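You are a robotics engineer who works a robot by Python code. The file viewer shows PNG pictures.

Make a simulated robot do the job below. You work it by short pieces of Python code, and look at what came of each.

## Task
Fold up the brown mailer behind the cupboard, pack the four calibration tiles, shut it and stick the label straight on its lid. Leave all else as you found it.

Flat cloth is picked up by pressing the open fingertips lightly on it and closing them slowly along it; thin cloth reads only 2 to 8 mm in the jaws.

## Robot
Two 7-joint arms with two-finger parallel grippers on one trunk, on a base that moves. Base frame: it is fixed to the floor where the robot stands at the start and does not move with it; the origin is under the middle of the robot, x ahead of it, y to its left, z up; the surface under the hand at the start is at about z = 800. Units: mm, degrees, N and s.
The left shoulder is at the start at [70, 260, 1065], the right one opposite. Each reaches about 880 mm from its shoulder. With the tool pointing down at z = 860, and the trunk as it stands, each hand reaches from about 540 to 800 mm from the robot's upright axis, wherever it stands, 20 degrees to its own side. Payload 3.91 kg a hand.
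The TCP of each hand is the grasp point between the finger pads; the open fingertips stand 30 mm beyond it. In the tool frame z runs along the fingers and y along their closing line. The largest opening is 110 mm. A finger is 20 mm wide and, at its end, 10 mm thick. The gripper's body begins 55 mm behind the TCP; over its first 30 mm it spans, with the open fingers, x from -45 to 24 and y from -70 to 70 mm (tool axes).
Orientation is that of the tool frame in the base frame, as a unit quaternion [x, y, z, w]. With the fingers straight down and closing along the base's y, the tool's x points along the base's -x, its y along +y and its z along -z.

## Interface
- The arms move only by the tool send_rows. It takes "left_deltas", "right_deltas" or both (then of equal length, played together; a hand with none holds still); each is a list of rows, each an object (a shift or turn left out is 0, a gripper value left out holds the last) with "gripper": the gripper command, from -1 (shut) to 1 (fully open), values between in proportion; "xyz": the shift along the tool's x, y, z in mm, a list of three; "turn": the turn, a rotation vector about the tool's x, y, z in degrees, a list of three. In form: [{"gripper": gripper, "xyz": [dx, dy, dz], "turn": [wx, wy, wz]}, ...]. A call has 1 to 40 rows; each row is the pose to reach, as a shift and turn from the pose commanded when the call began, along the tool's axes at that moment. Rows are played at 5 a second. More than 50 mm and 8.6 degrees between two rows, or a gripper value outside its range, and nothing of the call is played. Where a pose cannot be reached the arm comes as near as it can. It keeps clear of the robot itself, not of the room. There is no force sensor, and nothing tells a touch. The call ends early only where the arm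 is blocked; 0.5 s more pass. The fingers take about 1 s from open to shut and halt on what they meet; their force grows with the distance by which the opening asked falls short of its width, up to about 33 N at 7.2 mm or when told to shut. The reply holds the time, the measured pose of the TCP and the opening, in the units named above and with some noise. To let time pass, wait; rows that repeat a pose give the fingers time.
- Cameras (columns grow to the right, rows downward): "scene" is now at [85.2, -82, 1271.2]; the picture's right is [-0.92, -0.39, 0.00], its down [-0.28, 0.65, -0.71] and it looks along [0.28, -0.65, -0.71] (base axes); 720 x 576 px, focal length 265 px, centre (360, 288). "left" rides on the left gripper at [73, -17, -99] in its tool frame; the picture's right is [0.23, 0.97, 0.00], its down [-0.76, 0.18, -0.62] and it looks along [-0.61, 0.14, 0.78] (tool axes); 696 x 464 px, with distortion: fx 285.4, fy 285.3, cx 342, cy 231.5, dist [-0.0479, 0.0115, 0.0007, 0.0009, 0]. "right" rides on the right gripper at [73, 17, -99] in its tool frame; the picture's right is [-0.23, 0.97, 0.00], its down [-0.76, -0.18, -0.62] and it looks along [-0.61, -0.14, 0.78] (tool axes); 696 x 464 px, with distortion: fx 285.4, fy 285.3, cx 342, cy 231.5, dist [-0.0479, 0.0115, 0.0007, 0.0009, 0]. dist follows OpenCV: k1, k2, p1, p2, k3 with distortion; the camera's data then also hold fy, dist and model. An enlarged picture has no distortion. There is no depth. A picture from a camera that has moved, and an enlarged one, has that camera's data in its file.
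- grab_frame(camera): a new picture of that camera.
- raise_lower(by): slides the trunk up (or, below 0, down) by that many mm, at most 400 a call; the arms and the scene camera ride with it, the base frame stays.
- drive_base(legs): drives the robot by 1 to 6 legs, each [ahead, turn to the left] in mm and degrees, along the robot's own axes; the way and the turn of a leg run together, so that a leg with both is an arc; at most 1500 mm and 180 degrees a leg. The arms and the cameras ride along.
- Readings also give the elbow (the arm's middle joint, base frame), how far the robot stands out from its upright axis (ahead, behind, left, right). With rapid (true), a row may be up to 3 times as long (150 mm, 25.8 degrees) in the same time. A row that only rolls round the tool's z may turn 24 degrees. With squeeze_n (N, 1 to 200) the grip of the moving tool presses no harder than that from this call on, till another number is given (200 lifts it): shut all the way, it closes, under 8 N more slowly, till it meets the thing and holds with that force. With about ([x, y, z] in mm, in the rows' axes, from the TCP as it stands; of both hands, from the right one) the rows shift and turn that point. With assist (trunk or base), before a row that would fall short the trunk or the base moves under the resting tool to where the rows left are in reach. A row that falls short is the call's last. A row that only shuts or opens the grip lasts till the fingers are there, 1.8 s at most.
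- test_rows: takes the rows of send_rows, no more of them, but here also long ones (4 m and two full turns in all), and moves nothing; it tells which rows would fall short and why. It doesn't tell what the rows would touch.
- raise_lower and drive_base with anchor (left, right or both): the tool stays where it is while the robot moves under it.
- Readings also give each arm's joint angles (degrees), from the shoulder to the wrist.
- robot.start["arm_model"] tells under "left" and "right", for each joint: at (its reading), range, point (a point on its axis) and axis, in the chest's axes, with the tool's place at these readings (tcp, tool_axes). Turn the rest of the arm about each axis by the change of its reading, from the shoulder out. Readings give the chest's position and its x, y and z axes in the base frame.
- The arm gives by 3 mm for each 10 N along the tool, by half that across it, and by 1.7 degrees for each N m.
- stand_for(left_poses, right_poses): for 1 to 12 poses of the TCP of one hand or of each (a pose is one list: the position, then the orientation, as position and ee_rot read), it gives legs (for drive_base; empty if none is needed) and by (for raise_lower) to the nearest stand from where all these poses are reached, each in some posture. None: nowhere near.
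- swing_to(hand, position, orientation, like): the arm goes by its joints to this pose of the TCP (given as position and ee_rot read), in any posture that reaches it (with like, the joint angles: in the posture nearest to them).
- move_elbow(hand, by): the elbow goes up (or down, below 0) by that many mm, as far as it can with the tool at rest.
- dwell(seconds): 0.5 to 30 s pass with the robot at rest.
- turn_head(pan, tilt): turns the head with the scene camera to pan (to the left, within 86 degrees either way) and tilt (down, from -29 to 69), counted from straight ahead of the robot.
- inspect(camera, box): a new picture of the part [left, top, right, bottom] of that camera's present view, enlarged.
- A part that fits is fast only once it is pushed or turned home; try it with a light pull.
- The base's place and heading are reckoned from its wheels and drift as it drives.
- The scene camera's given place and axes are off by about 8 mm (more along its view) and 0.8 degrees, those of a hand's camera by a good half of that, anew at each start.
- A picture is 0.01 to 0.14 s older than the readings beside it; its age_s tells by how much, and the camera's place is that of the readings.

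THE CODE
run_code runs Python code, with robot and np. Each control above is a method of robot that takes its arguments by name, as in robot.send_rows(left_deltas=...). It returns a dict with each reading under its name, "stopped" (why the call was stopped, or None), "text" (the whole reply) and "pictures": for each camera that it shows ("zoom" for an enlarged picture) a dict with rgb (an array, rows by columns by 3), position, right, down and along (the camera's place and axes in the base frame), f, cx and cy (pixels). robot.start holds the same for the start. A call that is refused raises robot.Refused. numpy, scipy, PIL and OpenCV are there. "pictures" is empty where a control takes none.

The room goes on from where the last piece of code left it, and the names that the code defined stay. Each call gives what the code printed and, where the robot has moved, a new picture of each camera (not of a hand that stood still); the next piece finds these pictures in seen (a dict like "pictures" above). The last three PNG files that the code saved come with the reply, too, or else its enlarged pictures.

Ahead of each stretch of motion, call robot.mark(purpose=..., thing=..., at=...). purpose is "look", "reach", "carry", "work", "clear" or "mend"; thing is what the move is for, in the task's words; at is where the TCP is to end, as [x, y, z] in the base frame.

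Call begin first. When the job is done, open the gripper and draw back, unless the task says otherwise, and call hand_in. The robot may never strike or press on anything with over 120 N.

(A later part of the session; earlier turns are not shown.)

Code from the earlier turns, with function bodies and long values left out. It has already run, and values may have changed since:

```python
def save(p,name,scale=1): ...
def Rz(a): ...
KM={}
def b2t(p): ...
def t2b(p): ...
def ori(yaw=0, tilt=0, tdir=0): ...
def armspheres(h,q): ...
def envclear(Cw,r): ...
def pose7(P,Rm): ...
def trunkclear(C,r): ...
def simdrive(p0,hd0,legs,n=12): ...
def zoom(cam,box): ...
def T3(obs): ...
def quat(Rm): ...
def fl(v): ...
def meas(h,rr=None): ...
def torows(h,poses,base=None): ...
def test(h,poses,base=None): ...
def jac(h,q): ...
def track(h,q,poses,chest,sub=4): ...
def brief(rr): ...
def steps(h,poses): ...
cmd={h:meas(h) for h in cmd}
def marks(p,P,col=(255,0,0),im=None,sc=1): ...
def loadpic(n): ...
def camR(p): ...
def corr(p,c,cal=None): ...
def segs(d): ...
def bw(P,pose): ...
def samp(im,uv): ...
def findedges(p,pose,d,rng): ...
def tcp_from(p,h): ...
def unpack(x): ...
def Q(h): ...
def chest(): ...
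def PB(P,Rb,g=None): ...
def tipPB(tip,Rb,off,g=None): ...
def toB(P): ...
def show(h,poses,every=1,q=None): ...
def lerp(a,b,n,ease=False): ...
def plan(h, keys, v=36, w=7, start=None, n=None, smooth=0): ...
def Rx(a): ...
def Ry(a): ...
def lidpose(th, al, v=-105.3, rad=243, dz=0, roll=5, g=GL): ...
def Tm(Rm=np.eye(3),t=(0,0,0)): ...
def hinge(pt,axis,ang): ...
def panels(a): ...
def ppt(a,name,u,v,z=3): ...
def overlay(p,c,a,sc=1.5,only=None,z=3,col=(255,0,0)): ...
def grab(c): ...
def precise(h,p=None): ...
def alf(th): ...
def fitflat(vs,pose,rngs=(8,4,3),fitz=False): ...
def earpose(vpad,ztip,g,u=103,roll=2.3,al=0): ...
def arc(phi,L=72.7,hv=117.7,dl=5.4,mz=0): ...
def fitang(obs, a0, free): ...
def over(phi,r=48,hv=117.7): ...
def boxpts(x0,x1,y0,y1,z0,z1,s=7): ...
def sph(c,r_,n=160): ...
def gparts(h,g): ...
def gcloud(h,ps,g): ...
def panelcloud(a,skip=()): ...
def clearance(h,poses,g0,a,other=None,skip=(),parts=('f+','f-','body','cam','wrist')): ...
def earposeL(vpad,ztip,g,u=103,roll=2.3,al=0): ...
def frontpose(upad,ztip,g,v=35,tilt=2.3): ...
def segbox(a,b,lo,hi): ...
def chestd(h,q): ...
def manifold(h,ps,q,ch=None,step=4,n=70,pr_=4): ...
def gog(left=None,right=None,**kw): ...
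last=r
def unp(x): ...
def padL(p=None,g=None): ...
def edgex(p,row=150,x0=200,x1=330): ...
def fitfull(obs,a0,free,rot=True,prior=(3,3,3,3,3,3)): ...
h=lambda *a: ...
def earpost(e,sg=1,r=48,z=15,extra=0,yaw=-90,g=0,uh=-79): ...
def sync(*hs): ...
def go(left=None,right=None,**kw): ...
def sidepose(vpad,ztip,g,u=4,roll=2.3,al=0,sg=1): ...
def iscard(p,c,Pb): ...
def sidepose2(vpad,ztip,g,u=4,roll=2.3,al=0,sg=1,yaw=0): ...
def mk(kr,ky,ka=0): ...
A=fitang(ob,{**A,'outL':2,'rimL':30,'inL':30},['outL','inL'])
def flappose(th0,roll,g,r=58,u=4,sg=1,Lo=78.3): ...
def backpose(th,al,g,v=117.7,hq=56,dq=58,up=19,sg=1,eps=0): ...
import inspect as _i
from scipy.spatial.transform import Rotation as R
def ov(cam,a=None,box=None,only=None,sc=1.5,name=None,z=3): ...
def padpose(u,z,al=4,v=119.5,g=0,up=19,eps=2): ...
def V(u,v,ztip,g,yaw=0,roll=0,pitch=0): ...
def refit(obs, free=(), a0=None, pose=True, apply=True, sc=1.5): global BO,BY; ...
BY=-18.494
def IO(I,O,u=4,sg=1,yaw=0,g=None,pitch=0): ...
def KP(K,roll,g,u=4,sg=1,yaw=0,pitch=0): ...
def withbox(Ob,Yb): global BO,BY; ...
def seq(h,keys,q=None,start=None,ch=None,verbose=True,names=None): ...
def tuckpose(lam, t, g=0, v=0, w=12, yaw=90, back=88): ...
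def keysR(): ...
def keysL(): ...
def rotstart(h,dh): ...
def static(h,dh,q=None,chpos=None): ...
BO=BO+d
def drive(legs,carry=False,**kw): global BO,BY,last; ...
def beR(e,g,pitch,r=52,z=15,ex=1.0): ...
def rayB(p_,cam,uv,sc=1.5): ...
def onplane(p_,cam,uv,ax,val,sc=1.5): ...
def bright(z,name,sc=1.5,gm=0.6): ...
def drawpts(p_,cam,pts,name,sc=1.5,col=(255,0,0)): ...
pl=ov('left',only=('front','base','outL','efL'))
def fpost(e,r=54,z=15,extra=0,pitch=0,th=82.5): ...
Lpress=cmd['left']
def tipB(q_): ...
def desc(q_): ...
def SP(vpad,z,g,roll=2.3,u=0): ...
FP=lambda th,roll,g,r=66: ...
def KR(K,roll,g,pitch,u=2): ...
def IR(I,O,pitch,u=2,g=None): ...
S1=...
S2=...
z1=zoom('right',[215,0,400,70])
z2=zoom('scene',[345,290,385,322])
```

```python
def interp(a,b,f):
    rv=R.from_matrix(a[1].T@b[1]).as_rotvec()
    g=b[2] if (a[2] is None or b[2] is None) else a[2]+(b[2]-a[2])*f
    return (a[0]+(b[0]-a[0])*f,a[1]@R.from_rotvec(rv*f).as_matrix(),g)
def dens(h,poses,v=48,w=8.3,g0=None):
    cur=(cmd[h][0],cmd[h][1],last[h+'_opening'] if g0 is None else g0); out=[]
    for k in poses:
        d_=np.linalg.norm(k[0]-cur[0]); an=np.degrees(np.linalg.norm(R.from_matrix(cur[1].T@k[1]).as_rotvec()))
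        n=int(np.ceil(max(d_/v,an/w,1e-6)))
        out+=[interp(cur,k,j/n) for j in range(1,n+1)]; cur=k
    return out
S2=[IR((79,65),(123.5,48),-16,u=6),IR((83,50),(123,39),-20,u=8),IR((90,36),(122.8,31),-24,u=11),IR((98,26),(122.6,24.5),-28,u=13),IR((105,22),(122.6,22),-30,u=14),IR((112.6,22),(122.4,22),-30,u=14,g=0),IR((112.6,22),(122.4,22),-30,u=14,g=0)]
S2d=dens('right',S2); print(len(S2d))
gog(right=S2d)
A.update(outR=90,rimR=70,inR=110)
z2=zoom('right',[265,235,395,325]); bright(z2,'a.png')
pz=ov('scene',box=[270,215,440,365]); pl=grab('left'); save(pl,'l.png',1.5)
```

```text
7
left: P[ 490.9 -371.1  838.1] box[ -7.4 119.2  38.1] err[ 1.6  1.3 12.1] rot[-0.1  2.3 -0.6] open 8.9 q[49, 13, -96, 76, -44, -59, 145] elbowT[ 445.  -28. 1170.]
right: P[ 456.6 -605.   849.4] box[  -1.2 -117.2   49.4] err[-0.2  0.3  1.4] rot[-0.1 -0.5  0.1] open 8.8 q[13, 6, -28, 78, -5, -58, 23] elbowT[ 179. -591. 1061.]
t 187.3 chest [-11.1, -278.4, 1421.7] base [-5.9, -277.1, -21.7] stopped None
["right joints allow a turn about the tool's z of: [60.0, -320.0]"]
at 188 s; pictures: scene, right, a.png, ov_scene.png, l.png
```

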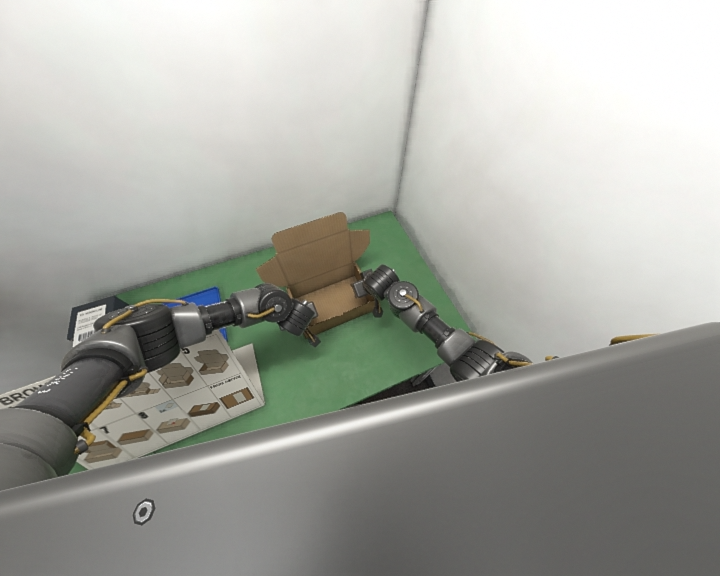

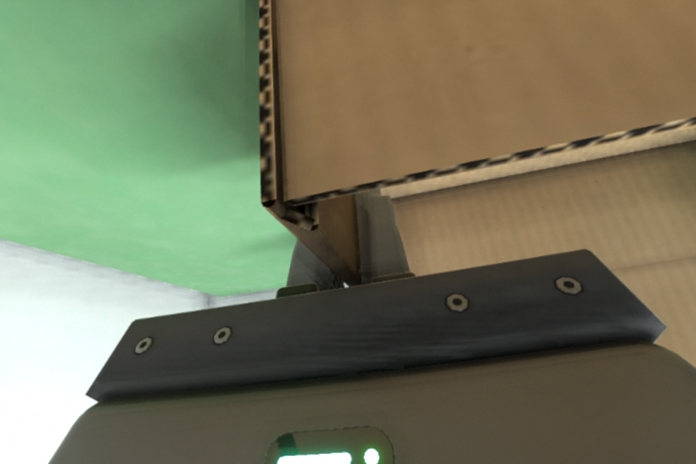

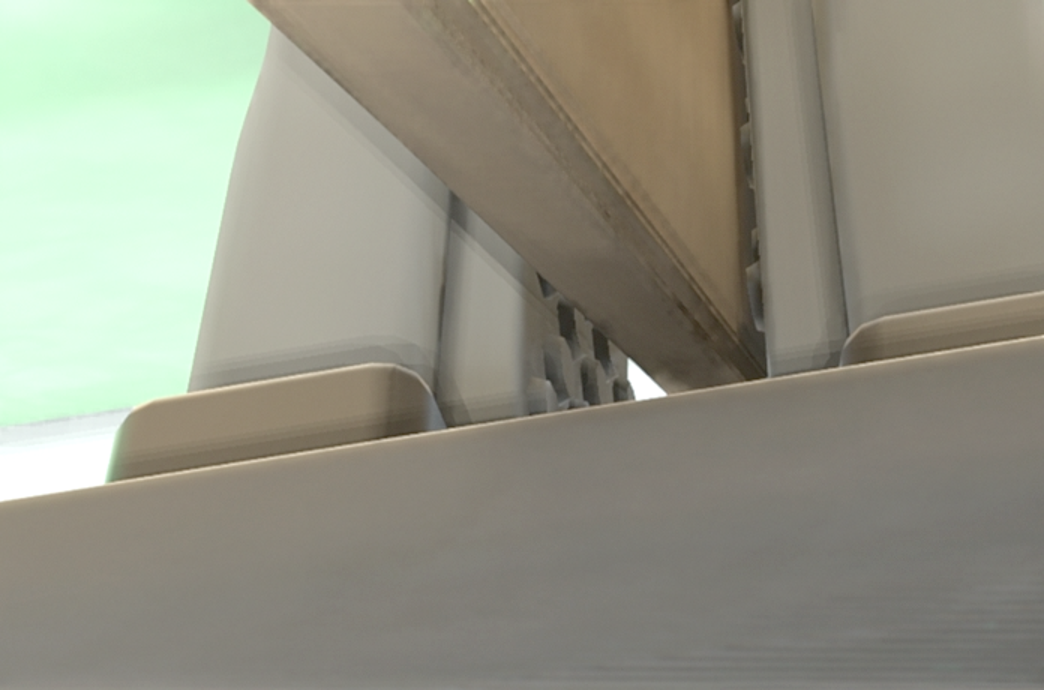

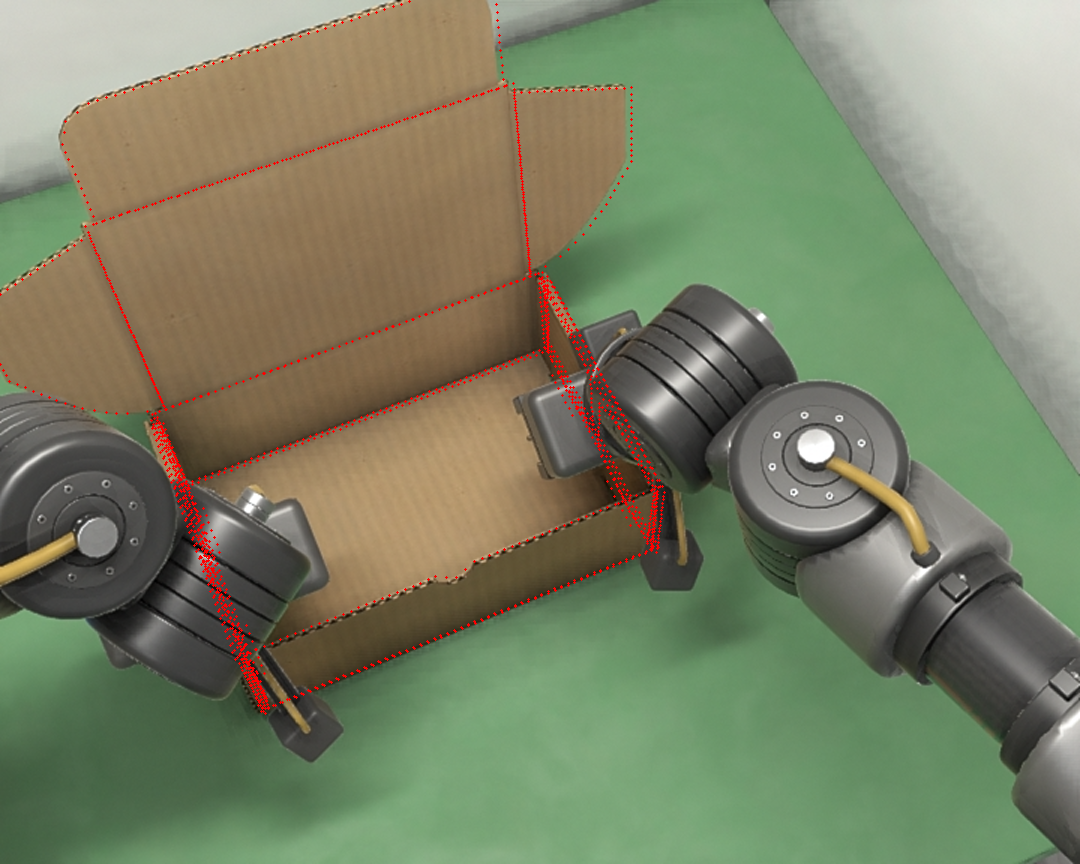

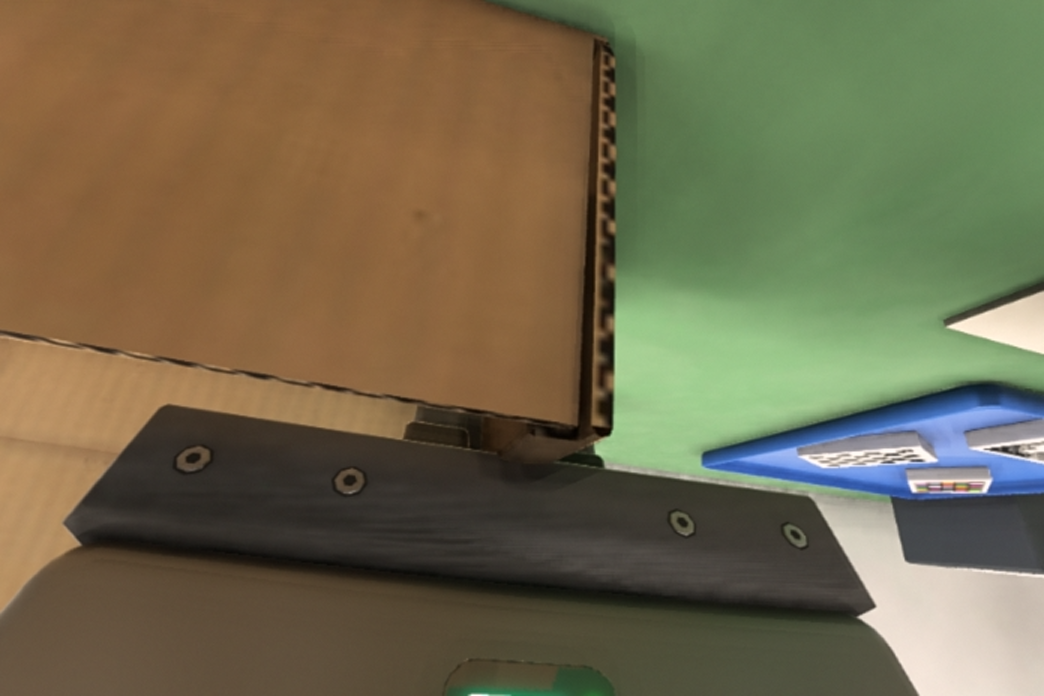

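```python
Rpress=V(14,-117.3,-2,0,pitch=-30)
robot.mark(purpose='work',thing='press the top of the right side wall of the brown mailer down',at=fl(V(14,-117.3,13,0,pitch=-30)[0]))
gog(right=[V(14,-117.3,19,0,pitch=-30),V(14,-117.3,10,0,pitch=-30),V(14,-117.3,2,0,pitch=-30),Rpress,Rpress],left=[(Lpress[0]+np.array([0,0,1.]),Lpress[1],0)],squeeze_n=10)
print(last['text'][:20],last['text'][-60:])
z2=zoom('right',[245,225,375,315]); bright(z2,'a.png')
z3=zoom('left',[300,235,430,325]); bright(z3,'b.png')
```

```text
left: P[ 490.8 -371.2  838.1] box[ -7.5 119.   38.1] err[ 1.5  1.2 13.1] rot[-0.1  2.4 -0.6] open 9.3 q[49, 13, -96, 75, -43, -59, 144] elbowT[ 448.  -30. 1172.]
right: P[ 457.  -604.   840.3] box[  -1.  -116.1   40.3] err[ 0.   1.2 16.3] rot[-0.   0.2  0.1] open 9.3 q[14, 5, -28, 75, -5, -56, 22] elbowT[ 182. -586. 1061.]
t 188.9 chest [-14.6, -275.9, 1421.2] base [-5.9, -277.1, -21.7] stopped None
["left joints allow a turn about the tool's z of: [360.0, -160.0]", "right joints allow a turn about the tool's z of: [60.0, -320.0]"]
t: 188.9
left_positi 0004], [-0.0055, 0.0026, 1.0]]
head pan, tilt: [-12.0, 60.1]
at 189 s; pictures: scene, right, a.png, b.png
```

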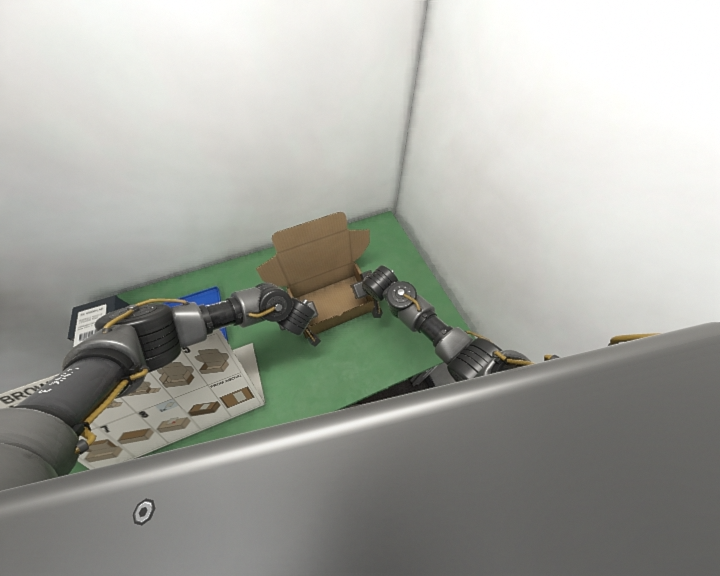

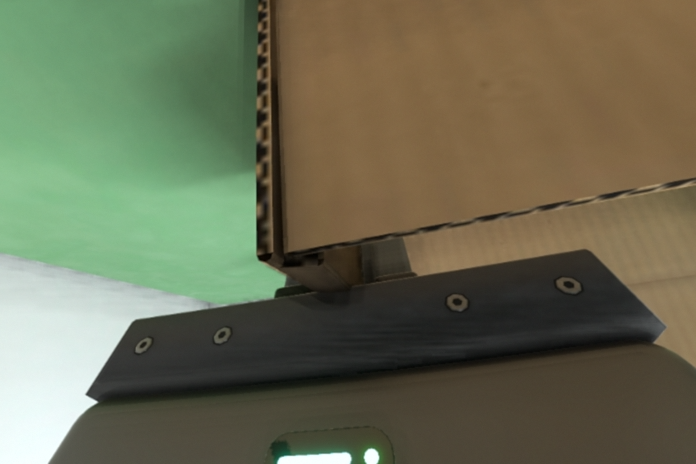

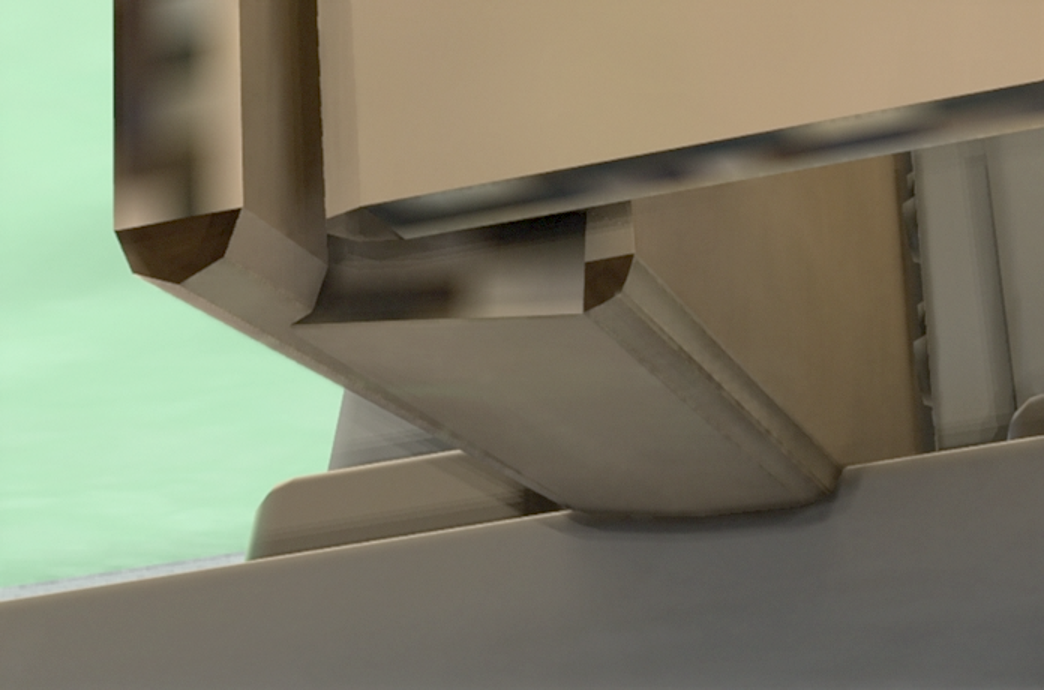

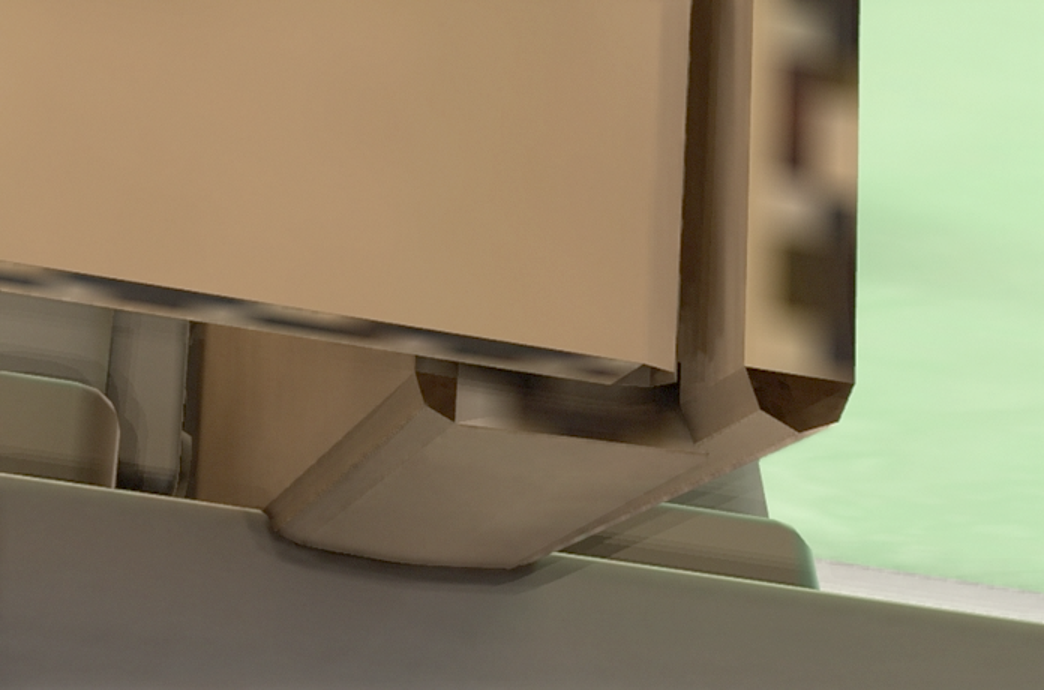

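```python
def TP(X,Y,ztip,g,yaw=0,pitch=0,roll=0):
    Rw=Rz(-11.3)@Ry(pitch)@Rx(roll)@ori(yaw)
    return (t2b(np.array([X,Y,ztip],float))-Rw[:,2]*30,Rw,g)
print(np.round(TP(0,0,800,0,yaw=BY+11.3)[1]-V(0,0,0,0)[1],3).max(), b2t(BO), BY+11.3)
print(b2t(np.r_[last['robot x, y, heading'][:2],0]), last['robot x, y, heading'][2]+11.3)
for pit in (0,-10):
    print('pitch',pit)
    ks={'up':V(10,117,110,20,pitch=-8),'a_up':TP(600,50,900,90,pitch=pit),'aruco':TP(595,53,807,90,pitch=pit),'a_up2':TP(600,50,900,90,pitch=pit),'d_up':TP(600,147,900,90,pitch=pit),'dots':TP(597,147,807,90,pitch=pit),'d2':TP(600,147,900,90,pitch=pit),
        'c_up':TP(706,140,880,90,yaw=-45,pitch=pit),'col':TP(706,140,807,90,yaw=-45,pitch=pit),'k_up':TP(668,-2,880,90,yaw=-45,pitch=pit),'chk':TP(668,-2,807,90,yaw=-45,pitch=pit),'k2':TP(668,-2,900,90,yaw=-45,pitch=pit),
        'box':V(22,45,100,90,pitch=pit),'b1':V(22,45,5,90,pitch=pit),'b2':V(22,-45,5,90,pitch=pit),'b3':V(-36,-45,5,90,pitch=pit),'b4':V(-36,45,5,90,pitch=pit)}
    seq('left',list(ks.values()),names=list(ks))
```

```text
0.0 [ 564.5 -386.6  800. ] 1.4416107835437089
[  48.5 -272.9    0. ] -10.399999999999999
pitch 0
l up [58, 12, -79, 76, -82, -39, 159] e 0.0 wall 421 back 245 cup 336 board 28 table 95 trunk 82
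l a_up [54, 48, -74, 78, -73, -20, 123] e 0.0 wall 457 back 208 cup 120 board 4 table 178 trunk 102
l aruco [48, 42, -77, 62, -59, -18, 112] e 0.1 wall 729 back 211 cup 128 board 35 table 85 trunk 151
l a_up2 [54, 48, -74, 78, -73, -20, 123] e 0.1 wall 733 back 208 cup 120 board 22 table 116 trunk 158
l d_up [53, 56, -74, 71, -68, -14, 110] e 0.1 wall 744 back 211 cup 81 board 22 table 178 trunk 173
l dots [47, 47, -78, 53, -56, -10, 100] e 0.1 wall 738 back 219 cup 92 board 36 table 85 trunk 162
l d2 [53, 56, -74, 71, -69, -14, 110] e 0.1 wall 743 back 216 cup 81 board 22 table 116 trunk 170
l c_up [66, 27, -117, 15, -56, 28, 57] e 0.1 wall 700 back 107 cup 96 board 38 table 158 trunk 131
l col [59, 25, -140, 15, -28, 39, 85] e 9.3 wall 697 back 107 cup 200 board 66 table 88 trunk 120
l k_up [75, 32, -120, 61, -51, 6, 90] e 0.0 wall 696 back 115 cup 221 board 80 table 99 trunk 120
l chk [66, 24, -122, 42, -44, 12, 85] e 0.0 wall 693 back 145 cup 242 board 94 table 85 trunk 124
l k2 [77, 34, -119, 64, -53, 5, 91] e 0.1 wall 696 back 145 cup 213 board 93 table 116 trunk 135
l box [70, -4, -103, 51, -69, -9, 157] e 0.1 wall 351 back 157 cup 228 board 54 table 178 trunk 75
l b1 [59, -19, -128, 14, -54, 16, 150] e 0.0 wall 351 back 229 cup 398 board 109 table 83 trunk 33
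l b2 [59, -23, -142, 15, -40, 25, 160] e 28.2 wall 298 back 245 cup 422 board 132 table 83 trunk 25
l b3 [60, -23, -129, 27, -52, 9, 164] e 22.6 wall 280 back 275 cup 423 board 144 table 82 trunk 29
l b4 [66, -10, -129, 52, -49, 1, 172] e 0.4 wall 290 back 296 cup 402 board 112 table 83 trunk 32
pitch -10
l up [58, 12, -79, 76, -82, -39, 159] e 0.0 wall 421 back 245 cup 336 board 28 table 95 trunk 82
l a_up [50, 54, -74, 89, -62, -28, 125] e 0.0 wall 457 back 242 cup 91 board -1 table 177 trunk 103
l aruco [43, 48, -78, 75, -47, -26, 113] e 0.1 wall 740 back 256 cup 98 board 17 table 84 trunk 161
l a_up2 [50, 54, -74, 89, -63, -28, 125] e 0.1 wall 742 back 252 cup 91 board 10 table 115 trunk 167
l d_up [48, 62, -74, 83, -56, -20, 112] e 0.1 wall 753 back 256 cup 51 board 10 table 177 trunk 183
l dots [41, 54, -77, 68, -43, -16, 104] e 0.1 wall 749 back 261 cup 60 board 11 table 84 trunk 175
l d2 [48, 62, -74, 83, -56, -20, 112] e 0.1 wall 754 back 260 cup 51 board 10 table 115 trunk 182
l c_up [61, 45, -87, 48, -53, -5, 57] e 0.1 wall 732 back 127 cup 62 board 26 table 152 trunk 163
l col [56, 30, -95, 16, -44, 11, 49] e 0.0 wall 705 back 127 cup 170 board 68 table 79 trunk 127
l k_up [54, 40, -75, 69, -62, -26, 73] e 0.0 wall 696 back 135 cup 161 board 76 table 93 trunk 144
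l chk [50, 34, -78, 55, -50, -22, 64] e 0.0 wall 696 back 165 cup 180 board 52 table 79 trunk 134
l k2 [56, 42, -74, 72, -65, -27, 76] e 0.1 wall 696 back 166 cup 159 board 72 table 110 trunk 143
l box [54, 0, -69, 58, -78, -49, 146] e 0.1 wall 350 back 177 cup 178 board 43 table 172 trunk 64
l b1 [50, -4, -77, 40, -55, -42, 127] e 0.0 wall 350 back 242 cup 384 board 42 table 82 trunk 46
l b2 [43, -22, -42, 17, -12, -57, 67] e 1.7 wall 262 back 260 cup 403 board 70 table 82 trunk 13
l b3 [32, -15, -48, 44, -17, -70, 77] e 0.0 wall 259 back 301 cup 406 board 88 table 82 trunk 3
l b4 [23, -3, -42, 66, -24, -78, 77] e 0.1 wall 289 back 330 cup 380 board 61 table 82 trunk 10
at 189 s; pictures: none, as the robot has not moved
```

```python
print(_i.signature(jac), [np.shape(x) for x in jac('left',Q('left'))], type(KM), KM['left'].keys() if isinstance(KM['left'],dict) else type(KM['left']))
LIM=np.array(robot.start['arm_model']['left']['range'],float)
def state(h,q,ch):
    o_=armspheres(h,q); Cw=ch[0]+o_[0]@Rz(ch[1]).T
    e=np.array(envclear(Cw,o_[1])); e=e if e.ndim==1 else e.min(axis=0 if e.shape[1]==5 else 1)
    return e,b2t(Cw[3])
def nullwalk(h,ps,q,ch,step=5,n=40):
    res=[]
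    for sgn in (1,-1):
        qq=np.array(q,float); prev=None; out=[]
        for i in range(n):
            J=jac(h,qq)[0]; nv=np.linalg.svd(J)[2][-1]
            if prev is None: nv=nv*sgn*np.sign(nv[2] if abs(nv[2])>1e-3 else 1)
            elif nv@prev<0: nv=-nv
            prev=nv; q2=qq+nv*step
            if np.any(q2<LIM[:,0]) or np.any(q2>LIM[:,1]): break
            t=track(h,q2,[ps],ch,sub=3)[-1]
            if t[1]>0.5 or np.linalg.norm(t[0]-qq)<1: break
            qq=t[0]; out.append((qq.copy(),t[2],t[3],b2t(t[4])))
        res=out[::-1]+res if sgn==-1 else res+out
    return res
for nm,ps in (('now',(cmd['left'][0],cmd['left'][1],0)),):
    for r_ in nullwalk('left',ps,Q('left'),chest())[::2]: print(r_[0].round(),r_[1].round(),round(r_[2]),r_[3].round())
ks=[V(10,117,110,20,pitch=-8),TP(600,50,900,90),TP(595,53,807,90)]
o=seq('left',ks,verbose=False)
for i in (0,1,2):
    print('--',i)
    for r_ in nullwalk('left',ks[i],o[i][0],chest())[::2]: print(r_[0].round(),r_[1].round(),round(r_[2]),r_[3].round())
```

```text
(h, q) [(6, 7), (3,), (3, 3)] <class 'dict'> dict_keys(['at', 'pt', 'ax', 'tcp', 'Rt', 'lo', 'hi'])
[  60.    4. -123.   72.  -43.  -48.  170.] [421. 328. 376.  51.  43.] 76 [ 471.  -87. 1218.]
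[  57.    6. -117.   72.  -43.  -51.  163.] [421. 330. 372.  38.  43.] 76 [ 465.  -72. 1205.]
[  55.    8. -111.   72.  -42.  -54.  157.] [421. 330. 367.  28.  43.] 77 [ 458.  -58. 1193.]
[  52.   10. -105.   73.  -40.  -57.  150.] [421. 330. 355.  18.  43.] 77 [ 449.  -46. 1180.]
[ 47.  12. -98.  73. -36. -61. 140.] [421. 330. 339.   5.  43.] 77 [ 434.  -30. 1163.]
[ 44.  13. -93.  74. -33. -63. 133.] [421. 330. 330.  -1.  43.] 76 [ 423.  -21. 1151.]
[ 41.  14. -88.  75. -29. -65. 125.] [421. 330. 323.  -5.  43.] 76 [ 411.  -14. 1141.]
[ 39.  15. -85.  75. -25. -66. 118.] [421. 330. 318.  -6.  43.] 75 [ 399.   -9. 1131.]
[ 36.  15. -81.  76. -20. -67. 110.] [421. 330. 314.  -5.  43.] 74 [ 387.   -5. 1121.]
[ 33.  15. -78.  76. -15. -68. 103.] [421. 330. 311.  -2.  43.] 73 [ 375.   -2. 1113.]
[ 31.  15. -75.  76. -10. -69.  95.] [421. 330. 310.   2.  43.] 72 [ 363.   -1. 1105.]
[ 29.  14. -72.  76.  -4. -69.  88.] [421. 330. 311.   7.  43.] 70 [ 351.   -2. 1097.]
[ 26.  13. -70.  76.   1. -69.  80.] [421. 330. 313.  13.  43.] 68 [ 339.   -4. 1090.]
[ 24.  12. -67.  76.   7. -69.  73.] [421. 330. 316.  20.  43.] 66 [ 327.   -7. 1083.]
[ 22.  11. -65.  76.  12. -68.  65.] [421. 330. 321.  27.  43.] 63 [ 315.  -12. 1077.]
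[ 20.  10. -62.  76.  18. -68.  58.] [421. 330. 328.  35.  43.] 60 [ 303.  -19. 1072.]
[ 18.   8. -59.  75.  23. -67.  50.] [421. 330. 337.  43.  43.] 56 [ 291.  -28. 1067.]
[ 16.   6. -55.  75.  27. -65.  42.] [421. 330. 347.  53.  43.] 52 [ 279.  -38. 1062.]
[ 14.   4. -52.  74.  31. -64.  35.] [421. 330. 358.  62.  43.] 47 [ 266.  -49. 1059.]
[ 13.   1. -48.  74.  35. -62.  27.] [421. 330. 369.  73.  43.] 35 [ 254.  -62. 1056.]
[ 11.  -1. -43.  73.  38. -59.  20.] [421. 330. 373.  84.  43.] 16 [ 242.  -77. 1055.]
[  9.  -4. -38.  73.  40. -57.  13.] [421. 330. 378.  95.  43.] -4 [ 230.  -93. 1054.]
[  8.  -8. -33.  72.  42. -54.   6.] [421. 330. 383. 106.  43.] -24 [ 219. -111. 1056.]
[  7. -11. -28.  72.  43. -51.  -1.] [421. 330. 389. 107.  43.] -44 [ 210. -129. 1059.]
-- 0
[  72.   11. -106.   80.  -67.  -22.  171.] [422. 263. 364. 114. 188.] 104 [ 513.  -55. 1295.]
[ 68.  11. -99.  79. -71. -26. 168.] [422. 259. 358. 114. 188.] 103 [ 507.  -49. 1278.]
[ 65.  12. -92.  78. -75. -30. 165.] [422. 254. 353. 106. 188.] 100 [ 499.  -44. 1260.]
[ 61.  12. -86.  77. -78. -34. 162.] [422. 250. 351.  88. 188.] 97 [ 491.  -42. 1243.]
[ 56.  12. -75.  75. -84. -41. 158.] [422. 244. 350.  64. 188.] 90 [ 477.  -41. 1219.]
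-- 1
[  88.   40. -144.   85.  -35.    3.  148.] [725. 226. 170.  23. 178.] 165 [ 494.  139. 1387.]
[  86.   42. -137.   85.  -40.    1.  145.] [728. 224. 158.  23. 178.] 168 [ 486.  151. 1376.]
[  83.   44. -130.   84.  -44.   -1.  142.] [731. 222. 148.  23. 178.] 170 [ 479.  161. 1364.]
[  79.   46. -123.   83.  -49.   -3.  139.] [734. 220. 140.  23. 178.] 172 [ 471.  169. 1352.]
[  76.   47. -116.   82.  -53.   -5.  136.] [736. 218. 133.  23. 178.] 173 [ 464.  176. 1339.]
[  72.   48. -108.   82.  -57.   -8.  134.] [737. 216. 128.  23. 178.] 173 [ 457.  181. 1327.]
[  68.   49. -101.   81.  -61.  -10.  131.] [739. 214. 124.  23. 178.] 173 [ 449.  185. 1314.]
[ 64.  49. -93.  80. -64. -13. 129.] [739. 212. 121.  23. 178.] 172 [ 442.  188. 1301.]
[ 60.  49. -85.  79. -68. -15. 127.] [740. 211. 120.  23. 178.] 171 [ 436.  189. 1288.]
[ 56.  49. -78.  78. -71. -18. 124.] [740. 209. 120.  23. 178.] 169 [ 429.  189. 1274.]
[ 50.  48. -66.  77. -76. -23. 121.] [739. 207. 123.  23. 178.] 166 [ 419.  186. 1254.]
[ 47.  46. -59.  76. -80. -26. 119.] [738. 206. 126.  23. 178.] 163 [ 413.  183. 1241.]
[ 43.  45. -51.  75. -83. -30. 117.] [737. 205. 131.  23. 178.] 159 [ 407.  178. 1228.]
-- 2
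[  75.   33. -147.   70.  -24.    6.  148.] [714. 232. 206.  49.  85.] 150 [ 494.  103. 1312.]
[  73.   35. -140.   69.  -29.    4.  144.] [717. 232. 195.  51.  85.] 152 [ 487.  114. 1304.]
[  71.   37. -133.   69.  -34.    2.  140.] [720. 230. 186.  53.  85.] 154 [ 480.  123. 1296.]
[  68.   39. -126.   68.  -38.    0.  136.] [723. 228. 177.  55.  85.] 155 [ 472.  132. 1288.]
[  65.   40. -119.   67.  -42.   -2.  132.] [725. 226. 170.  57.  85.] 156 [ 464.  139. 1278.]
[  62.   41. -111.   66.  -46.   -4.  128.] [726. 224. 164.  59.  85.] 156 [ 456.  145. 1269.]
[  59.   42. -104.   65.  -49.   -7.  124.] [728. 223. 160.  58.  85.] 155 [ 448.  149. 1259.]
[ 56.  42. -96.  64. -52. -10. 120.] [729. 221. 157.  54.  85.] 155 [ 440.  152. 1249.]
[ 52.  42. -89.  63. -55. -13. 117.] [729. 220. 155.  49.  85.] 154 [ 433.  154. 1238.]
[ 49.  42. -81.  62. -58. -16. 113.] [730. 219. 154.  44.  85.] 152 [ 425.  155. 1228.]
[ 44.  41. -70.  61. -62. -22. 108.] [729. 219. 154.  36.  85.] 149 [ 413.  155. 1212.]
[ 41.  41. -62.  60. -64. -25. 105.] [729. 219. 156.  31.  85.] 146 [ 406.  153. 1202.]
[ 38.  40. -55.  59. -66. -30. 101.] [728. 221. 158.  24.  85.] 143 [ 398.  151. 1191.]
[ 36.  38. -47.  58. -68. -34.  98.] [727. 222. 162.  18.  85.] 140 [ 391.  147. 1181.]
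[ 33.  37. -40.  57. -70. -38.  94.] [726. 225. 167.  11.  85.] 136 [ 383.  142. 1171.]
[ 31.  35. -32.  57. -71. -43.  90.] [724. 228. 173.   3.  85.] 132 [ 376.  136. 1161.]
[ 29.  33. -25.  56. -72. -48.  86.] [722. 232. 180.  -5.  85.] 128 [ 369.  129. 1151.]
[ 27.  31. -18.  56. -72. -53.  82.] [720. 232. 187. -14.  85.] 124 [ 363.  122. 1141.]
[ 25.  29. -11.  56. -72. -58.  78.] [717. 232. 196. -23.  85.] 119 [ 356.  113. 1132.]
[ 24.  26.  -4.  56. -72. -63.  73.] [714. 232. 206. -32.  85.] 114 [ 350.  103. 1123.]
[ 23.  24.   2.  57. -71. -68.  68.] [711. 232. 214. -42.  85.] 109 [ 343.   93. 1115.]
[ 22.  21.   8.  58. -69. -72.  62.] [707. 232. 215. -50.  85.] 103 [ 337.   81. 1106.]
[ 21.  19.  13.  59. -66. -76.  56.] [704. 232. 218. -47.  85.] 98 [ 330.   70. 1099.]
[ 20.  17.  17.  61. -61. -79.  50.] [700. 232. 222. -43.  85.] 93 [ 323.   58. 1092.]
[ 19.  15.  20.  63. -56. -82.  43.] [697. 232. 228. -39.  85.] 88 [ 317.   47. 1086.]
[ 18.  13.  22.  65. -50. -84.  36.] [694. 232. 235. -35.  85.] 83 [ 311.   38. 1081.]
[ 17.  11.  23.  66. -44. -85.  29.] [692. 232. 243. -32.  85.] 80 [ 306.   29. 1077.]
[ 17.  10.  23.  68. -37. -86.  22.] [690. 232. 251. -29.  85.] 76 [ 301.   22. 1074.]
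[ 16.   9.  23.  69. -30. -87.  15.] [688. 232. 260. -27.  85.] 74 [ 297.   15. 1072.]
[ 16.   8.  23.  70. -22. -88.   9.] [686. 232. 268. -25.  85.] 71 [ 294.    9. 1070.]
at 189 s; pictures: none, as the robot has not moved
```

```python
def bestq(h,ps,q,ch,show_=False):
    t=track(h,q,[ps],ch,sub=6)[-1]
    rs=nullwalk(h,ps,t[0],ch)+[(t[0],t[2],t[3],b2t(t[4]))]
    sc=lambda r_: min(r_[1][3],r_[1][0],r_[1][2],r_[2]+20,80)+0.5*min(np.min(np.minimum(r_[0]-LIM[:,0],LIM[:,1]-r_[0])),15)
    return max(rs,key=sc),t[1]
def tilekeys(pit=0):
    return {'up':V(10,117,100,20,pitch=-5),'mid':TP(620,-120,880,90,pitch=pit),'a_up':TP(605,53,845,90,pitch=pit),'aruco':TP(595,53,807,90,pitch=pit),'d_up':TP(605,147,845,90,pitch=pit),'dots':TP(597,147,807,90,pitch=pit),
        'col':TP(706,140,807,90,yaw=-45,pitch=pit-8),'chk':TP(668,-2,807,90,yaw=-45,pitch=pit),'mid2':TP(620,-120,880,90,pitch=pit),
        'box':V(22,45,100,90,pitch=pit),'b1':V(22,45,5,90,pitch=pit),'b2':V(22,-42,5,90,pitch=pit),'b3':V(-36,-42,5,90,pitch=pit),'b4':V(-36,45,5,90,pitch=pit)}
q0=np.array([68,11,-99,79,-71,-26,168.])
for dh,dz,fw in ((0,-80,0),(-10,0,0),(-8,-40,0),(0,0,45),(0,-40,45)):
    print('---',dh,dz,fw)
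    ch=(chest()[0]+np.array([0,0,dz])+Rz(-21.7)@np.array([fw,0,0]),chest()[1]+dh)
    k=tilekeys(); ks=list(k.values())
    b,e=bestq('left',ks[0],q0,ch)
    seq('left',ks,names=list(k),q=b[0],start=ks[0],ch=ch)
```

```text
--- 0 -80 0
l up [72, 13, -91, 84, -82, -21, 171] e 1.8 wall 422 back 246 cup 348 board 75 table 177 trunk 110
l mid [72, 31, -91, 81, -77, -14, 149] e 0.0 wall 459 back 187 cup 234 board 54 table 158 trunk 119
l a_up [67, 50, -92, 82, -67, -12, 130] e 0.0 wall 606 back 190 cup 115 board 50 table 123 trunk 149
l aruco [63, 49, -94, 79, -62, -13, 128] e 0.1 wall 739 back 212 cup 117 board 45 table 85 trunk 171
l d_up [66, 58, -94, 76, -64, -6, 117] e 0.1 wall 744 back 214 cup 77 board 52 table 97 trunk 177
l dots [62, 56, -95, 72, -59, -6, 115] e 0.1 wall 750 back 218 cup 81 board 42 table 85 trunk 183
l col [69, 44, -107, 49, -48, 5, 67] e 0.1 wall 729 back 123 cup 94 board 48 table 80 trunk 164
l chk [70, 34, -104, 59, -60, -2, 82] e 0.0 wall 696 back 129 cup 161 board 67 table 81 trunk 147
l mid2 [71, 31, -90, 80, -78, -14, 149] e 0.1 wall 572 back 157 cup 208 board 54 table 97 trunk 142
l box [74, 0, -91, 62, -82, -14, 162] e 0.0 wall 351 back 191 cup 263 board 67 table 161 trunk 87
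l b1 [66, -4, -97, 46, -70, -13, 151] e 0.1 wall 351 back 219 cup 389 board 38 table 83 trunk 70
l b2 [70, -23, -130, 26, -56, 18, 163] e 7.3 wall 274 back 225 cup 407 board 62 table 83 trunk 41
l b3 [71, -20, -122, 43, -60, 6, 171] e 1.2 wall 262 back 269 cup 422 board 114 table 83 trunk 46
l b4 [71, -2, -111, 67, -64, -10, 172] e 0.1 wall 291 back 281 cup 390 board 53 table 83 trunk 61
--- -10 0 0
l up [57, 24, -81, 85, -80, -34, 167] e 0.0 wall 422 back 234 cup 347 board 82 table 178 trunk 118
l mid [55, 42, -79, 80, -71, -23, 143] e 0.0 wall 459 back 179 cup 235 board 54 table 158 trunk 129
l a_up [46, 59, -80, 79, -57, -15, 123] e 0.0 wall 606 back 183 cup 130 board 50 table 123 trunk 162
l aruco [42, 56, -82, 74, -51, -15, 121] e 0.1 wall 716 back 212 cup 135 board 56 table 85 trunk 179
l d_up [43, 65, -81, 71, -51, -6, 113] e 0.1 wall 721 back 214 cup 98 board 52 table 97 trunk 186
l dots [40, 62, -83, 65, -47, -5, 111] e 0.1 wall 725 back 219 cup 104 board 56 table 85 trunk 189
l col [52, 50, -97, 42, -39, 7, 63] e 0.1 wall 704 back 123 cup 121 board 62 table 80 trunk 169
l chk [55, 43, -95, 55, -52, -5, 77] e 0.0 wall 691 back 129 cup 185 board 95 table 81 trunk 156
l mid2 [55, 42, -80, 81, -71, -22, 143] e 0.0 wall 572 back 156 cup 218 board 54 table 97 trunk 154
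l box [61, 13, -82, 65, -79, -26, 160] e 0.0 wall 351 back 182 cup 263 board 67 table 161 trunk 98
l b1 [55, 7, -87, 45, -63, -23, 144] e 0.0 wall 351 back 207 cup 404 board 57 table 83 trunk 75
l b2 [52, -12, -46, 11, -44, -48, 97] e 0.1 wall 264 back 216 cup 423 board 77 table 83 trunk 41
l b3 [45, -6, -58, 36, -61, -50, 127] e 0.0 wall 262 back 239 cup 429 board 66 table 83 trunk 38
l b4 [39, 8, -55, 58, -73, -53, 137] e 0.0 wall 291 back 251 cup 401 board -4 table 83 trunk 46
--- -8 -40 0
l up [64, 23, -85, 89, -82, -28, 172] e 2.2 wall 423 back 237 cup 345 board 79 table 176 trunk 122
l mid [62, 41, -84, 85, -75, -19, 148] e 0.0 wall 459 back 181 cup 229 board 54 table 158 trunk 132
l a_up [54, 60, -85, 84, -61, -14, 128] e 0.0 wall 606 back 185 cup 117 board 50 table 123 trunk 164
l aruco [50, 58, -87, 80, -56, -15, 126] e 0.1 wall 724 back 211 cup 121 board 53 table 85 trunk 183
l d_up [52, 67, -86, 77, -56, -7, 116] e 0.1 wall 729 back 214 cup 83 board 52 table 97 trunk 189
l dots [48, 64, -88, 72, -51, -6, 114] e 0.1 wall 734 back 218 cup 88 board 52 table 85 trunk 194
l col [58, 53, -99, 51, -43, 3, 65] e 0.1 wall 716 back 123 cup 102 board 58 table 80 trunk 177
l chk [61, 44, -97, 62, -56, -6, 81] e 0.0 wall 696 back 129 cup 162 board 82 table 81 trunk 162
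l mid2 [62, 41, -84, 85, -75, -19, 148] e 0.0 wall 572 back 155 cup 205 board 54 table 97 trunk 156
l box [67, 11, -85, 69, -82, -21, 165] e 0.0 wall 351 back 184 cup 257 board 67 table 161 trunk 101
l b1 [60, 7, -91, 52, -68, -21, 152] e 0.0 wall 351 back 210 cup 399 board 42 table 83 trunk 82
l b2 [63, -19, -121, 13, -60, 13, 153] e 0.1 wall 264 back 215 cup 415 board 57 table 83 trunk 40
l b3 [56, -6, -82, 42, -70, -31, 150] e 0.0 wall 262 back 238 cup 427 board 67 table 83 trunk 50
l b4 [52, 9, -80, 65, -75, -35, 158] e 0.0 wall 291 back 255 cup 397 board 0 table 83 trunk 60
--- 0 0 45
l up [60, 14, -89, 84, -79, -33, 169] e 0.0 wall 422 back 235 cup 348 board 88 table 178 trunk 98
l mid [60, 32, -88, 81, -71, -23, 145] e 0.0 wall 459 back 178 cup 231 board 54 table 158 trunk 109
l a_up [54, 50, -90, 80, -58, -17, 125] e 0.0 wall 606 back 182 cup 119 board 50 table 123 trunk 144
l aruco [50, 48, -91, 75, -53, -17, 122] e 0.1 wall 731 back 210 cup 123 board 56 table 85 trunk 164
l d_up [53, 57, -91, 73, -54, -9, 113] e 0.1 wall 736 back 213 cup 83 board 52 table 97 trunk 171
l dots [49, 54, -92, 68, -49, -8, 111] e 0.1 wall 741 back 217 cup 89 board 55 table 85 trunk 176
l col [58, 43, -106, 46, -39, 4, 66] e 0.1 wall 721 back 123 cup 105 board 62 table 80 trunk 156
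l chk [60, 34, -103, 57, -52, -5, 80] e 0.0 wall 696 back 129 cup 169 board 97 table 81 trunk 140
l mid2 [60, 32, -88, 81, -71, -23, 145] e 0.0 wall 572 back 155 cup 211 board 54 table 97 trunk 136
l box [63, 1, -88, 63, -78, -24, 161] e 0.0 wall 351 back 181 cup 259 board 67 table 161 trunk 76
l b1 [56, -5, -95, 42, -62, -21, 145] e 0.0 wall 351 back 208 cup 393 board 61 table 83 trunk 53
l b2 [49, -22, -45, 8, -35, -52, 87] e 0.0 wall 264 back 218 cup 414 board 84 table 83 trunk 23
l b3 [48, -17, -75, 29, -61, -40, 132] e 0.0 wall 262 back 244 cup 422 board 87 table 82 trunk 21
l b4 [44, 0, -74, 56, -71, -45, 143] e 0.0 wall 291 back 252 cup 390 board 5 table 83 trunk 28
--- 0 -40 45
l up [66, 16, -92, 89, -78, -26, 170] e 8.6 wall 426 back 230 cup 337 board 87 table 170 trunk 109
l mid [66, 33, -92, 88, -74, -19, 152] e 0.0 wall 459 back 180 cup 223 board 54 table 158 trunk 116
l a_up [60, 53, -93, 87, -61, -16, 131] e 0.0 wall 606 back 184 cup 106 board 50 table 123 trunk 151
l aruco [56, 51, -94, 83, -56, -17, 128] e 0.1 wall 735 back 209 cup 110 board 56 table 85 trunk 173
l d_up [59, 61, -94, 81, -57, -9, 118] e 0.1 wall 740 back 212 cup 69 board 52 table 97 trunk 180
l dots [55, 58, -95, 76, -52, -9, 116] e 0.1 wall 746 back 216 cup 73 board 53 table 85 trunk 186
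l col [63, 48, -106, 57, -43, 0, 69] e 0.1 wall 729 back 123 cup 87 board 59 table 80 trunk 169
l chk [65, 38, -104, 66, -55, -7, 84] e 0.0 wall 696 back 129 cup 144 board 87 table 81 trunk 151
l mid2 [66, 33, -91, 87, -74, -20, 152] e 0.0 wall 572 back 153 cup 193 board 54 table 97 trunk 143
l box [68, 3, -91, 70, -80, -20, 168] e 0.0 wall 351 back 184 cup 252 board 67 table 161 trunk 85
l b1 [61, -2, -97, 54, -67, -20, 155] e 0.0 wall 351 back 211 cup 391 board 45 table 83 trunk 67
l b2 [56, -22, -72, 11, -60, -34, 121] e 0.1 wall 264 back 214 cup 407 board 58 table 83 trunk 32
l b3 [52, -14, -79, 41, -71, -38, 146] e 0.0 wall 262 back 232 cup 418 board 54 table 83 trunk 32
l b4 [49, 1, -76, 64, -79, -42, 156] e 0.0 wall 291 back 249 cup 389 board -18 table 83 trunk 39
at 189 s; pictures: none, as the robot has not moved
```

```python
def tilekeys2():
    k={'up':V(10,117,100,20,pitch=-5,yaw=-6),'mid':TP(605,-120,880,90),'k_up':TP(660,-2,850,90,yaw=-45,pitch=-10),'chk':TP(668,-2,807,90,yaw=-45,pitch=-18),'m2':TP(600,-150,895,90,yaw=-20,pitch=-12),
       'box2':V(15,-25,90,90,pitch=-20),'b2':V(24,-38,5,90,pitch=-20),'box2u':V(15,-25,90,90,pitch=-20),'m3':TP(605,-120,880,90,yaw=-20,pitch=-5),
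       'col':TP(706,140,807,90,yaw=-45,pitch=-12),'m4':TP(600,-150,895,90,yaw=-20,pitch=-10),'box3':V(-30,-25,90,90,pitch=-12),'b3':V(-34,-38,5,90,pitch=-12),'box3u':V(-30,-25,90,90,pitch=-12),'m5':TP(600,-120,880,90),
       'aruco':TP(595,53,807,90),'m6':TP(595,-150,895,90),'b1u':V(22,52,90,90),'b1':V(22,52,5,90),'b1u2':V(22,52,90,90),'m7':TP(595,-150,895,90),'dots':TP(597,147,807,90),'m8':TP(595,-150,895,90),'b4u':V(-34,52,90,90,yaw=-6),'b4':V(-34,52,5,90,yaw=-6)}
    return k
for dh,dz,fw in ((0,0,0),(0,-45,0)):
    print('---',dh,dz,fw)
    ch=(chest()[0]+np.array([0,0,dz])+Rz(-21.7)@np.array([fw,0,0]),chest()[1]+dh)
    k=tilekeys2(); ks=list(k.values())
    t=track('left',q0,[ks[0]],ch,sub=6)[-1]
    seq('left',ks,names=list(k),q=t[0],start=ks[0],ch=ch)
```

```text
--- 0 0 0
l up [68, 11, -100, 75, -69, -22, 159] e 0.0 wall 421 back 249 cup 362 board 122 table 177 trunk 100
l mid [67, 28, -101, 74, -64, -14, 146] e 0.0 wall 459 back 202 cup 250 board 41 table 158 trunk 110
l k_up [69, 37, -115, 70, -42, -11, 90] e 0.1 wall 590 back 173 cup 189 board 43 table 122 trunk 137
l chk [63, 36, -117, 67, -30, -18, 87] e 0.0 wall 696 back 178 cup 190 board 49 table 72 trunk 146
l m2 [68, 28, -103, 88, -61, -30, 136] e 0.0 wall 541 back 195 cup 196 board 20 table 91 trunk 134
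l box2 [63, -11, -98, 52, -64, -38, 160] e 0.0 wall 279 back 253 cup 278 board 50 table 155 trunk 54
l b2 [52, -23, -94, 15, -41, -33, 128] e 0.0 wall 267 back 289 cup 410 board 111 table 70 trunk 18
l box2u [60, -10, -92, 52, -65, -43, 156] e 0.1 wall 271 back 292 cup 404 board 101 table 98 trunk 34
l m3 [63, 30, -94, 79, -65, -23, 125] e 0.0 wall 316 back 218 cup 232 board 28 table 156 trunk 63
l col [58, 36, -108, 33, -35, 10, 65] e 0.1 wall 604 back 132 cup 170 board 43 table 77 trunk 141
l m4 [63, 29, -93, 85, -67, -31, 132] e 0.0 wall 541 back 144 cup 163 board 21 table 87 trunk 132
l box3 [60, -10, -90, 55, -72, -39, 161] e 0.0 wall 279 back 245 cup 274 board 49 table 167 trunk 51
l b3 [53, -19, -97, 30, -54, -31, 144] e 0.1 wall 266 back 306 cup 407 board 98 table 82 trunk 25
l box3u [60, -10, -90, 55, -72, -39, 161] e 0.0 wall 270 back 301 cup 404 board 98 table 110 trunk 36
l m5 [60, 29, -86, 73, -72, -22, 141] e 0.0 wall 315 back 200 cup 241 board 37 table 158 trunk 61
l aruco [52, 42, -89, 63, -55, -13, 117] e 0.0 wall 606 back 203 cup 154 board 37 table 85 trunk 136
l m6 [61, 26, -85, 75, -75, -23, 145] e 0.0 wall 542 back 203 cup 163 board 32 table 99 trunk 125
l b1u [64, -2, -88, 47, -74, -21, 147] e 0.0 wall 358 back 204 cup 293 board 76 table 168 trunk 71
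l b1 [55, -16, -77, 7, -57, -24, 113] e 0.1 wall 358 back 217 cup 394 board 90 table 83 trunk 37
l b1u2 [65, -19, -95, 7, -72, -6, 129] e 14.2 wall 345 back 203 cup 420 board 134 table 107 trunk 36
l m7 [63, 26, -88, 75, -73, -21, 147] e 29.4 wall 360 back 193 cup 261 board 46 table 151 trunk 44
l dots [53, 48, -94, 55, -51, -3, 108] e 0.0 wall 579 back 206 cup 125 board 29 table 85 trunk 134
l m8 [63, 26, -88, 75, -73, -21, 147] e 0.0 wall 542 back 205 cup 128 board 29 table 96 trunk 126
l b4u [62, 1, -90, 64, -76, -25, 156] e 0.0 wall 355 back 215 cup 289 board 70 table 168 trunk 75
l b4 [56, -4, -96, 46, -63, -22, 142] e 0.1 wall 356 back 264 cup 386 board 60 table 83 trunk 54
--- 0 -45 0
l up [72, 12, -98, 81, -75, -21, 164] e 0.1 wall 421 back 250 cup 355 board 104 table 177 trunk 107
l mid [71, 30, -98, 81, -70, -14, 150] e 0.0 wall 459 back 202 cup 236 board 41 table 158 trunk 116
l k_up [72, 41, -110, 78, -49, -14, 91] e 0.1 wall 590 back 173 cup 167 board 43 table 122 trunk 144
l chk [66, 41, -112, 76, -37, -22, 87] e 0.0 wall 696 back 178 cup 166 board 49 table 71 trunk 157
l m2 [71, 30, -100, 94, -68, -29, 142] e 0.0 wall 541 back 195 cup 174 board 20 table 91 trunk 140
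l box2 [68, -10, -98, 60, -72, -36, 169] e 0.0 wall 279 back 253 cup 271 board 50 table 155 trunk 63
l b2 [60, -17, -105, 36, -54, -30, 153] e 0.1 wall 267 back 289 cup 408 board 87 table 70 trunk 39
l box2u [68, -10, -98, 60, -72, -37, 169] e 0.0 wall 271 back 293 cup 405 board 87 table 98 trunk 49
l m3 [71, 32, -99, 87, -67, -20, 133] e 0.0 wall 316 back 220 cup 225 board 28 table 156 trunk 74
l col [66, 43, -112, 49, -38, 4, 70] e 0.0 wall 604 back 132 cup 148 board 43 table 77 trunk 149
l m4 [71, 30, -98, 92, -69, -27, 140] e 0.0 wall 541 back 144 cup 143 board 21 table 87 trunk 139
l box3 [66, -10, -92, 63, -78, -34, 172] e 0.0 wall 279 back 249 cup 272 board 49 table 167 trunk 61
l b3 [59, -15, -100, 44, -63, -31, 158] e 0.1 wall 266 back 307 cup 406 board 76 table 82 trunk 41
l box3u [66, -10, -92, 63, -78, -34, 172] e 0.0 wall 270 back 305 cup 404 board 76 table 110 trunk 49
l m5 [65, 31, -87, 81, -76, -19, 148] e 0.0 wall 315 back 201 cup 231 board 37 table 158 trunk 71
l aruco [57, 46, -90, 73, -60, -14, 123] e 0.0 wall 606 back 203 cup 133 board 37 table 85 trunk 145
l m6 [67, 28, -87, 82, -79, -19, 152] e 0.0 wall 542 back 205 cup 145 board 32 table 99 trunk 133
l b1u [69, 0, -89, 56, -78, -18, 156] e 0.0 wall 358 back 206 cup 285 board 76 table 168 trunk 81
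l b1 [62, -6, -95, 37, -66, -15, 144] e 0.0 wall 358 back 217 cup 389 board 53 table 83 trunk 61
l b1u2 [69, 0, -89, 56, -78, -18, 156] e 0.0 wall 358 back 215 cup 387 board 60 table 111 trunk 69
l m7 [67, 28, -87, 82, -79, -19, 152] e 0.0 wall 394 back 205 cup 252 board 46 table 169 trunk 92
l dots [56, 53, -91, 65, -56, -7, 111] e 0.0 wall 579 back 205 cup 99 board 29 table 85 trunk 141
l m8 [67, 28, -86, 82, -79, -19, 152] e 0.0 wall 542 back 205 cup 105 board 29 table 96 trunk 133
l b4u [66, 2, -89, 72, -82, -23, 163] e 0.0 wall 355 back 216 cup 281 board 68 table 168 trunk 83
l b4 [60, -1, -94, 57, -69, -23, 151] e 0.0 wall 356 back 264 cup 383 board 30 table 83 trunk 67
at 189 s; pictures: none, as the robot has not moved
```

```python
Lp=[V(8,118.5,13,22,pitch=-28),V(8,118,24,26,pitch=-25),V(6,118,52,28,pitch=-18,yaw=-1),V(4,120,80,36,pitch=-11,yaw=-3),V(4,126,104,50,pitch=-5,yaw=-5)]
Lp=dens('left',Lp); show('left',Lp); clearance('left',Lp[1:],22,dict(A,rimL=90,inL=90))
robot.mark(purpose='clear',thing='left side wall of the brown mailer',at=fl(Lp[-1][0]))
gog(left=Lp,squeeze_n=200)
A.update(rimL=89,inL=91,rimR=86,inR=94)
pz=zoom('scene',[280,250,400,360]); save(pz,'s.png',1.5)
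z2=zoom('right',[245,225,375,315]); bright(z2,'a.png'); pl=ov('left')
```

```text
l 0 [ -6. 118.  39.] [49, 13, -97, 75, -43, -59, 144] e 0.1 clr [423, 325, 337, 11, 61] trunk 81
l 1 [ -5. 118.  51.] [49, 13, -92, 76, -50, -57, 146] e 0.1 clr [423, 316, 336, 19, 79] trunk 82
l 2 [ -3. 118.  81.] [51, 13, -84, 76, -65, -52, 150] e 0.0 clr [423, 288, 339, 36, 121] trunk 84
l 3 [ -2. 120. 109.] [54, 12, -79, 76, -76, -45, 153] e 0.0 clr [425, 262, 344, 50, 157] trunk 88
l 4 [  1. 126. 134.] [57, 13, -76, 74, -83, -37, 152] e 0.0 clr [431, 240, 344, 66, 182] trunk 93
left {'f+': (9, 'efL', 0), 'f-': (9, 'inL', 0), 'body': (14, 'rimL', 0), 'table': (88, 'cam', 0), 'cam': (44, 'front', 0), 'wrist': (59, 'rimL', 0)}
left: P[ 500.4 -363.1  933.7] box[  0.5 128.7 133.7] err[-0.8  2.7 -0.2] rot[-0.1 -0.1 -0.4] open 49.6 q[60, 14, -84, 77, -80, -33, 155] elbowT[ 496.  -33. 1233.]
right: P[ 458.  -604.4  841.2] box[   0.1 -116.3   41.2] err[ 1.1  1.  17.2] rot[-0.   0.6  0. ] open 9.2 q[14, 5, -28, 75, -5, -57, 23] elbowT[ 181. -589. 1061.]
t 191.0 chest [-12.0, -279.3, 1421.5] base [-5.9, -277.1, -21.7] stopped None
["left joints allow a turn about the tool's z of: [350.0, -20.0]"]
at 191 s; pictures: scene, left, s.png, a.png, ov_left.png
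```

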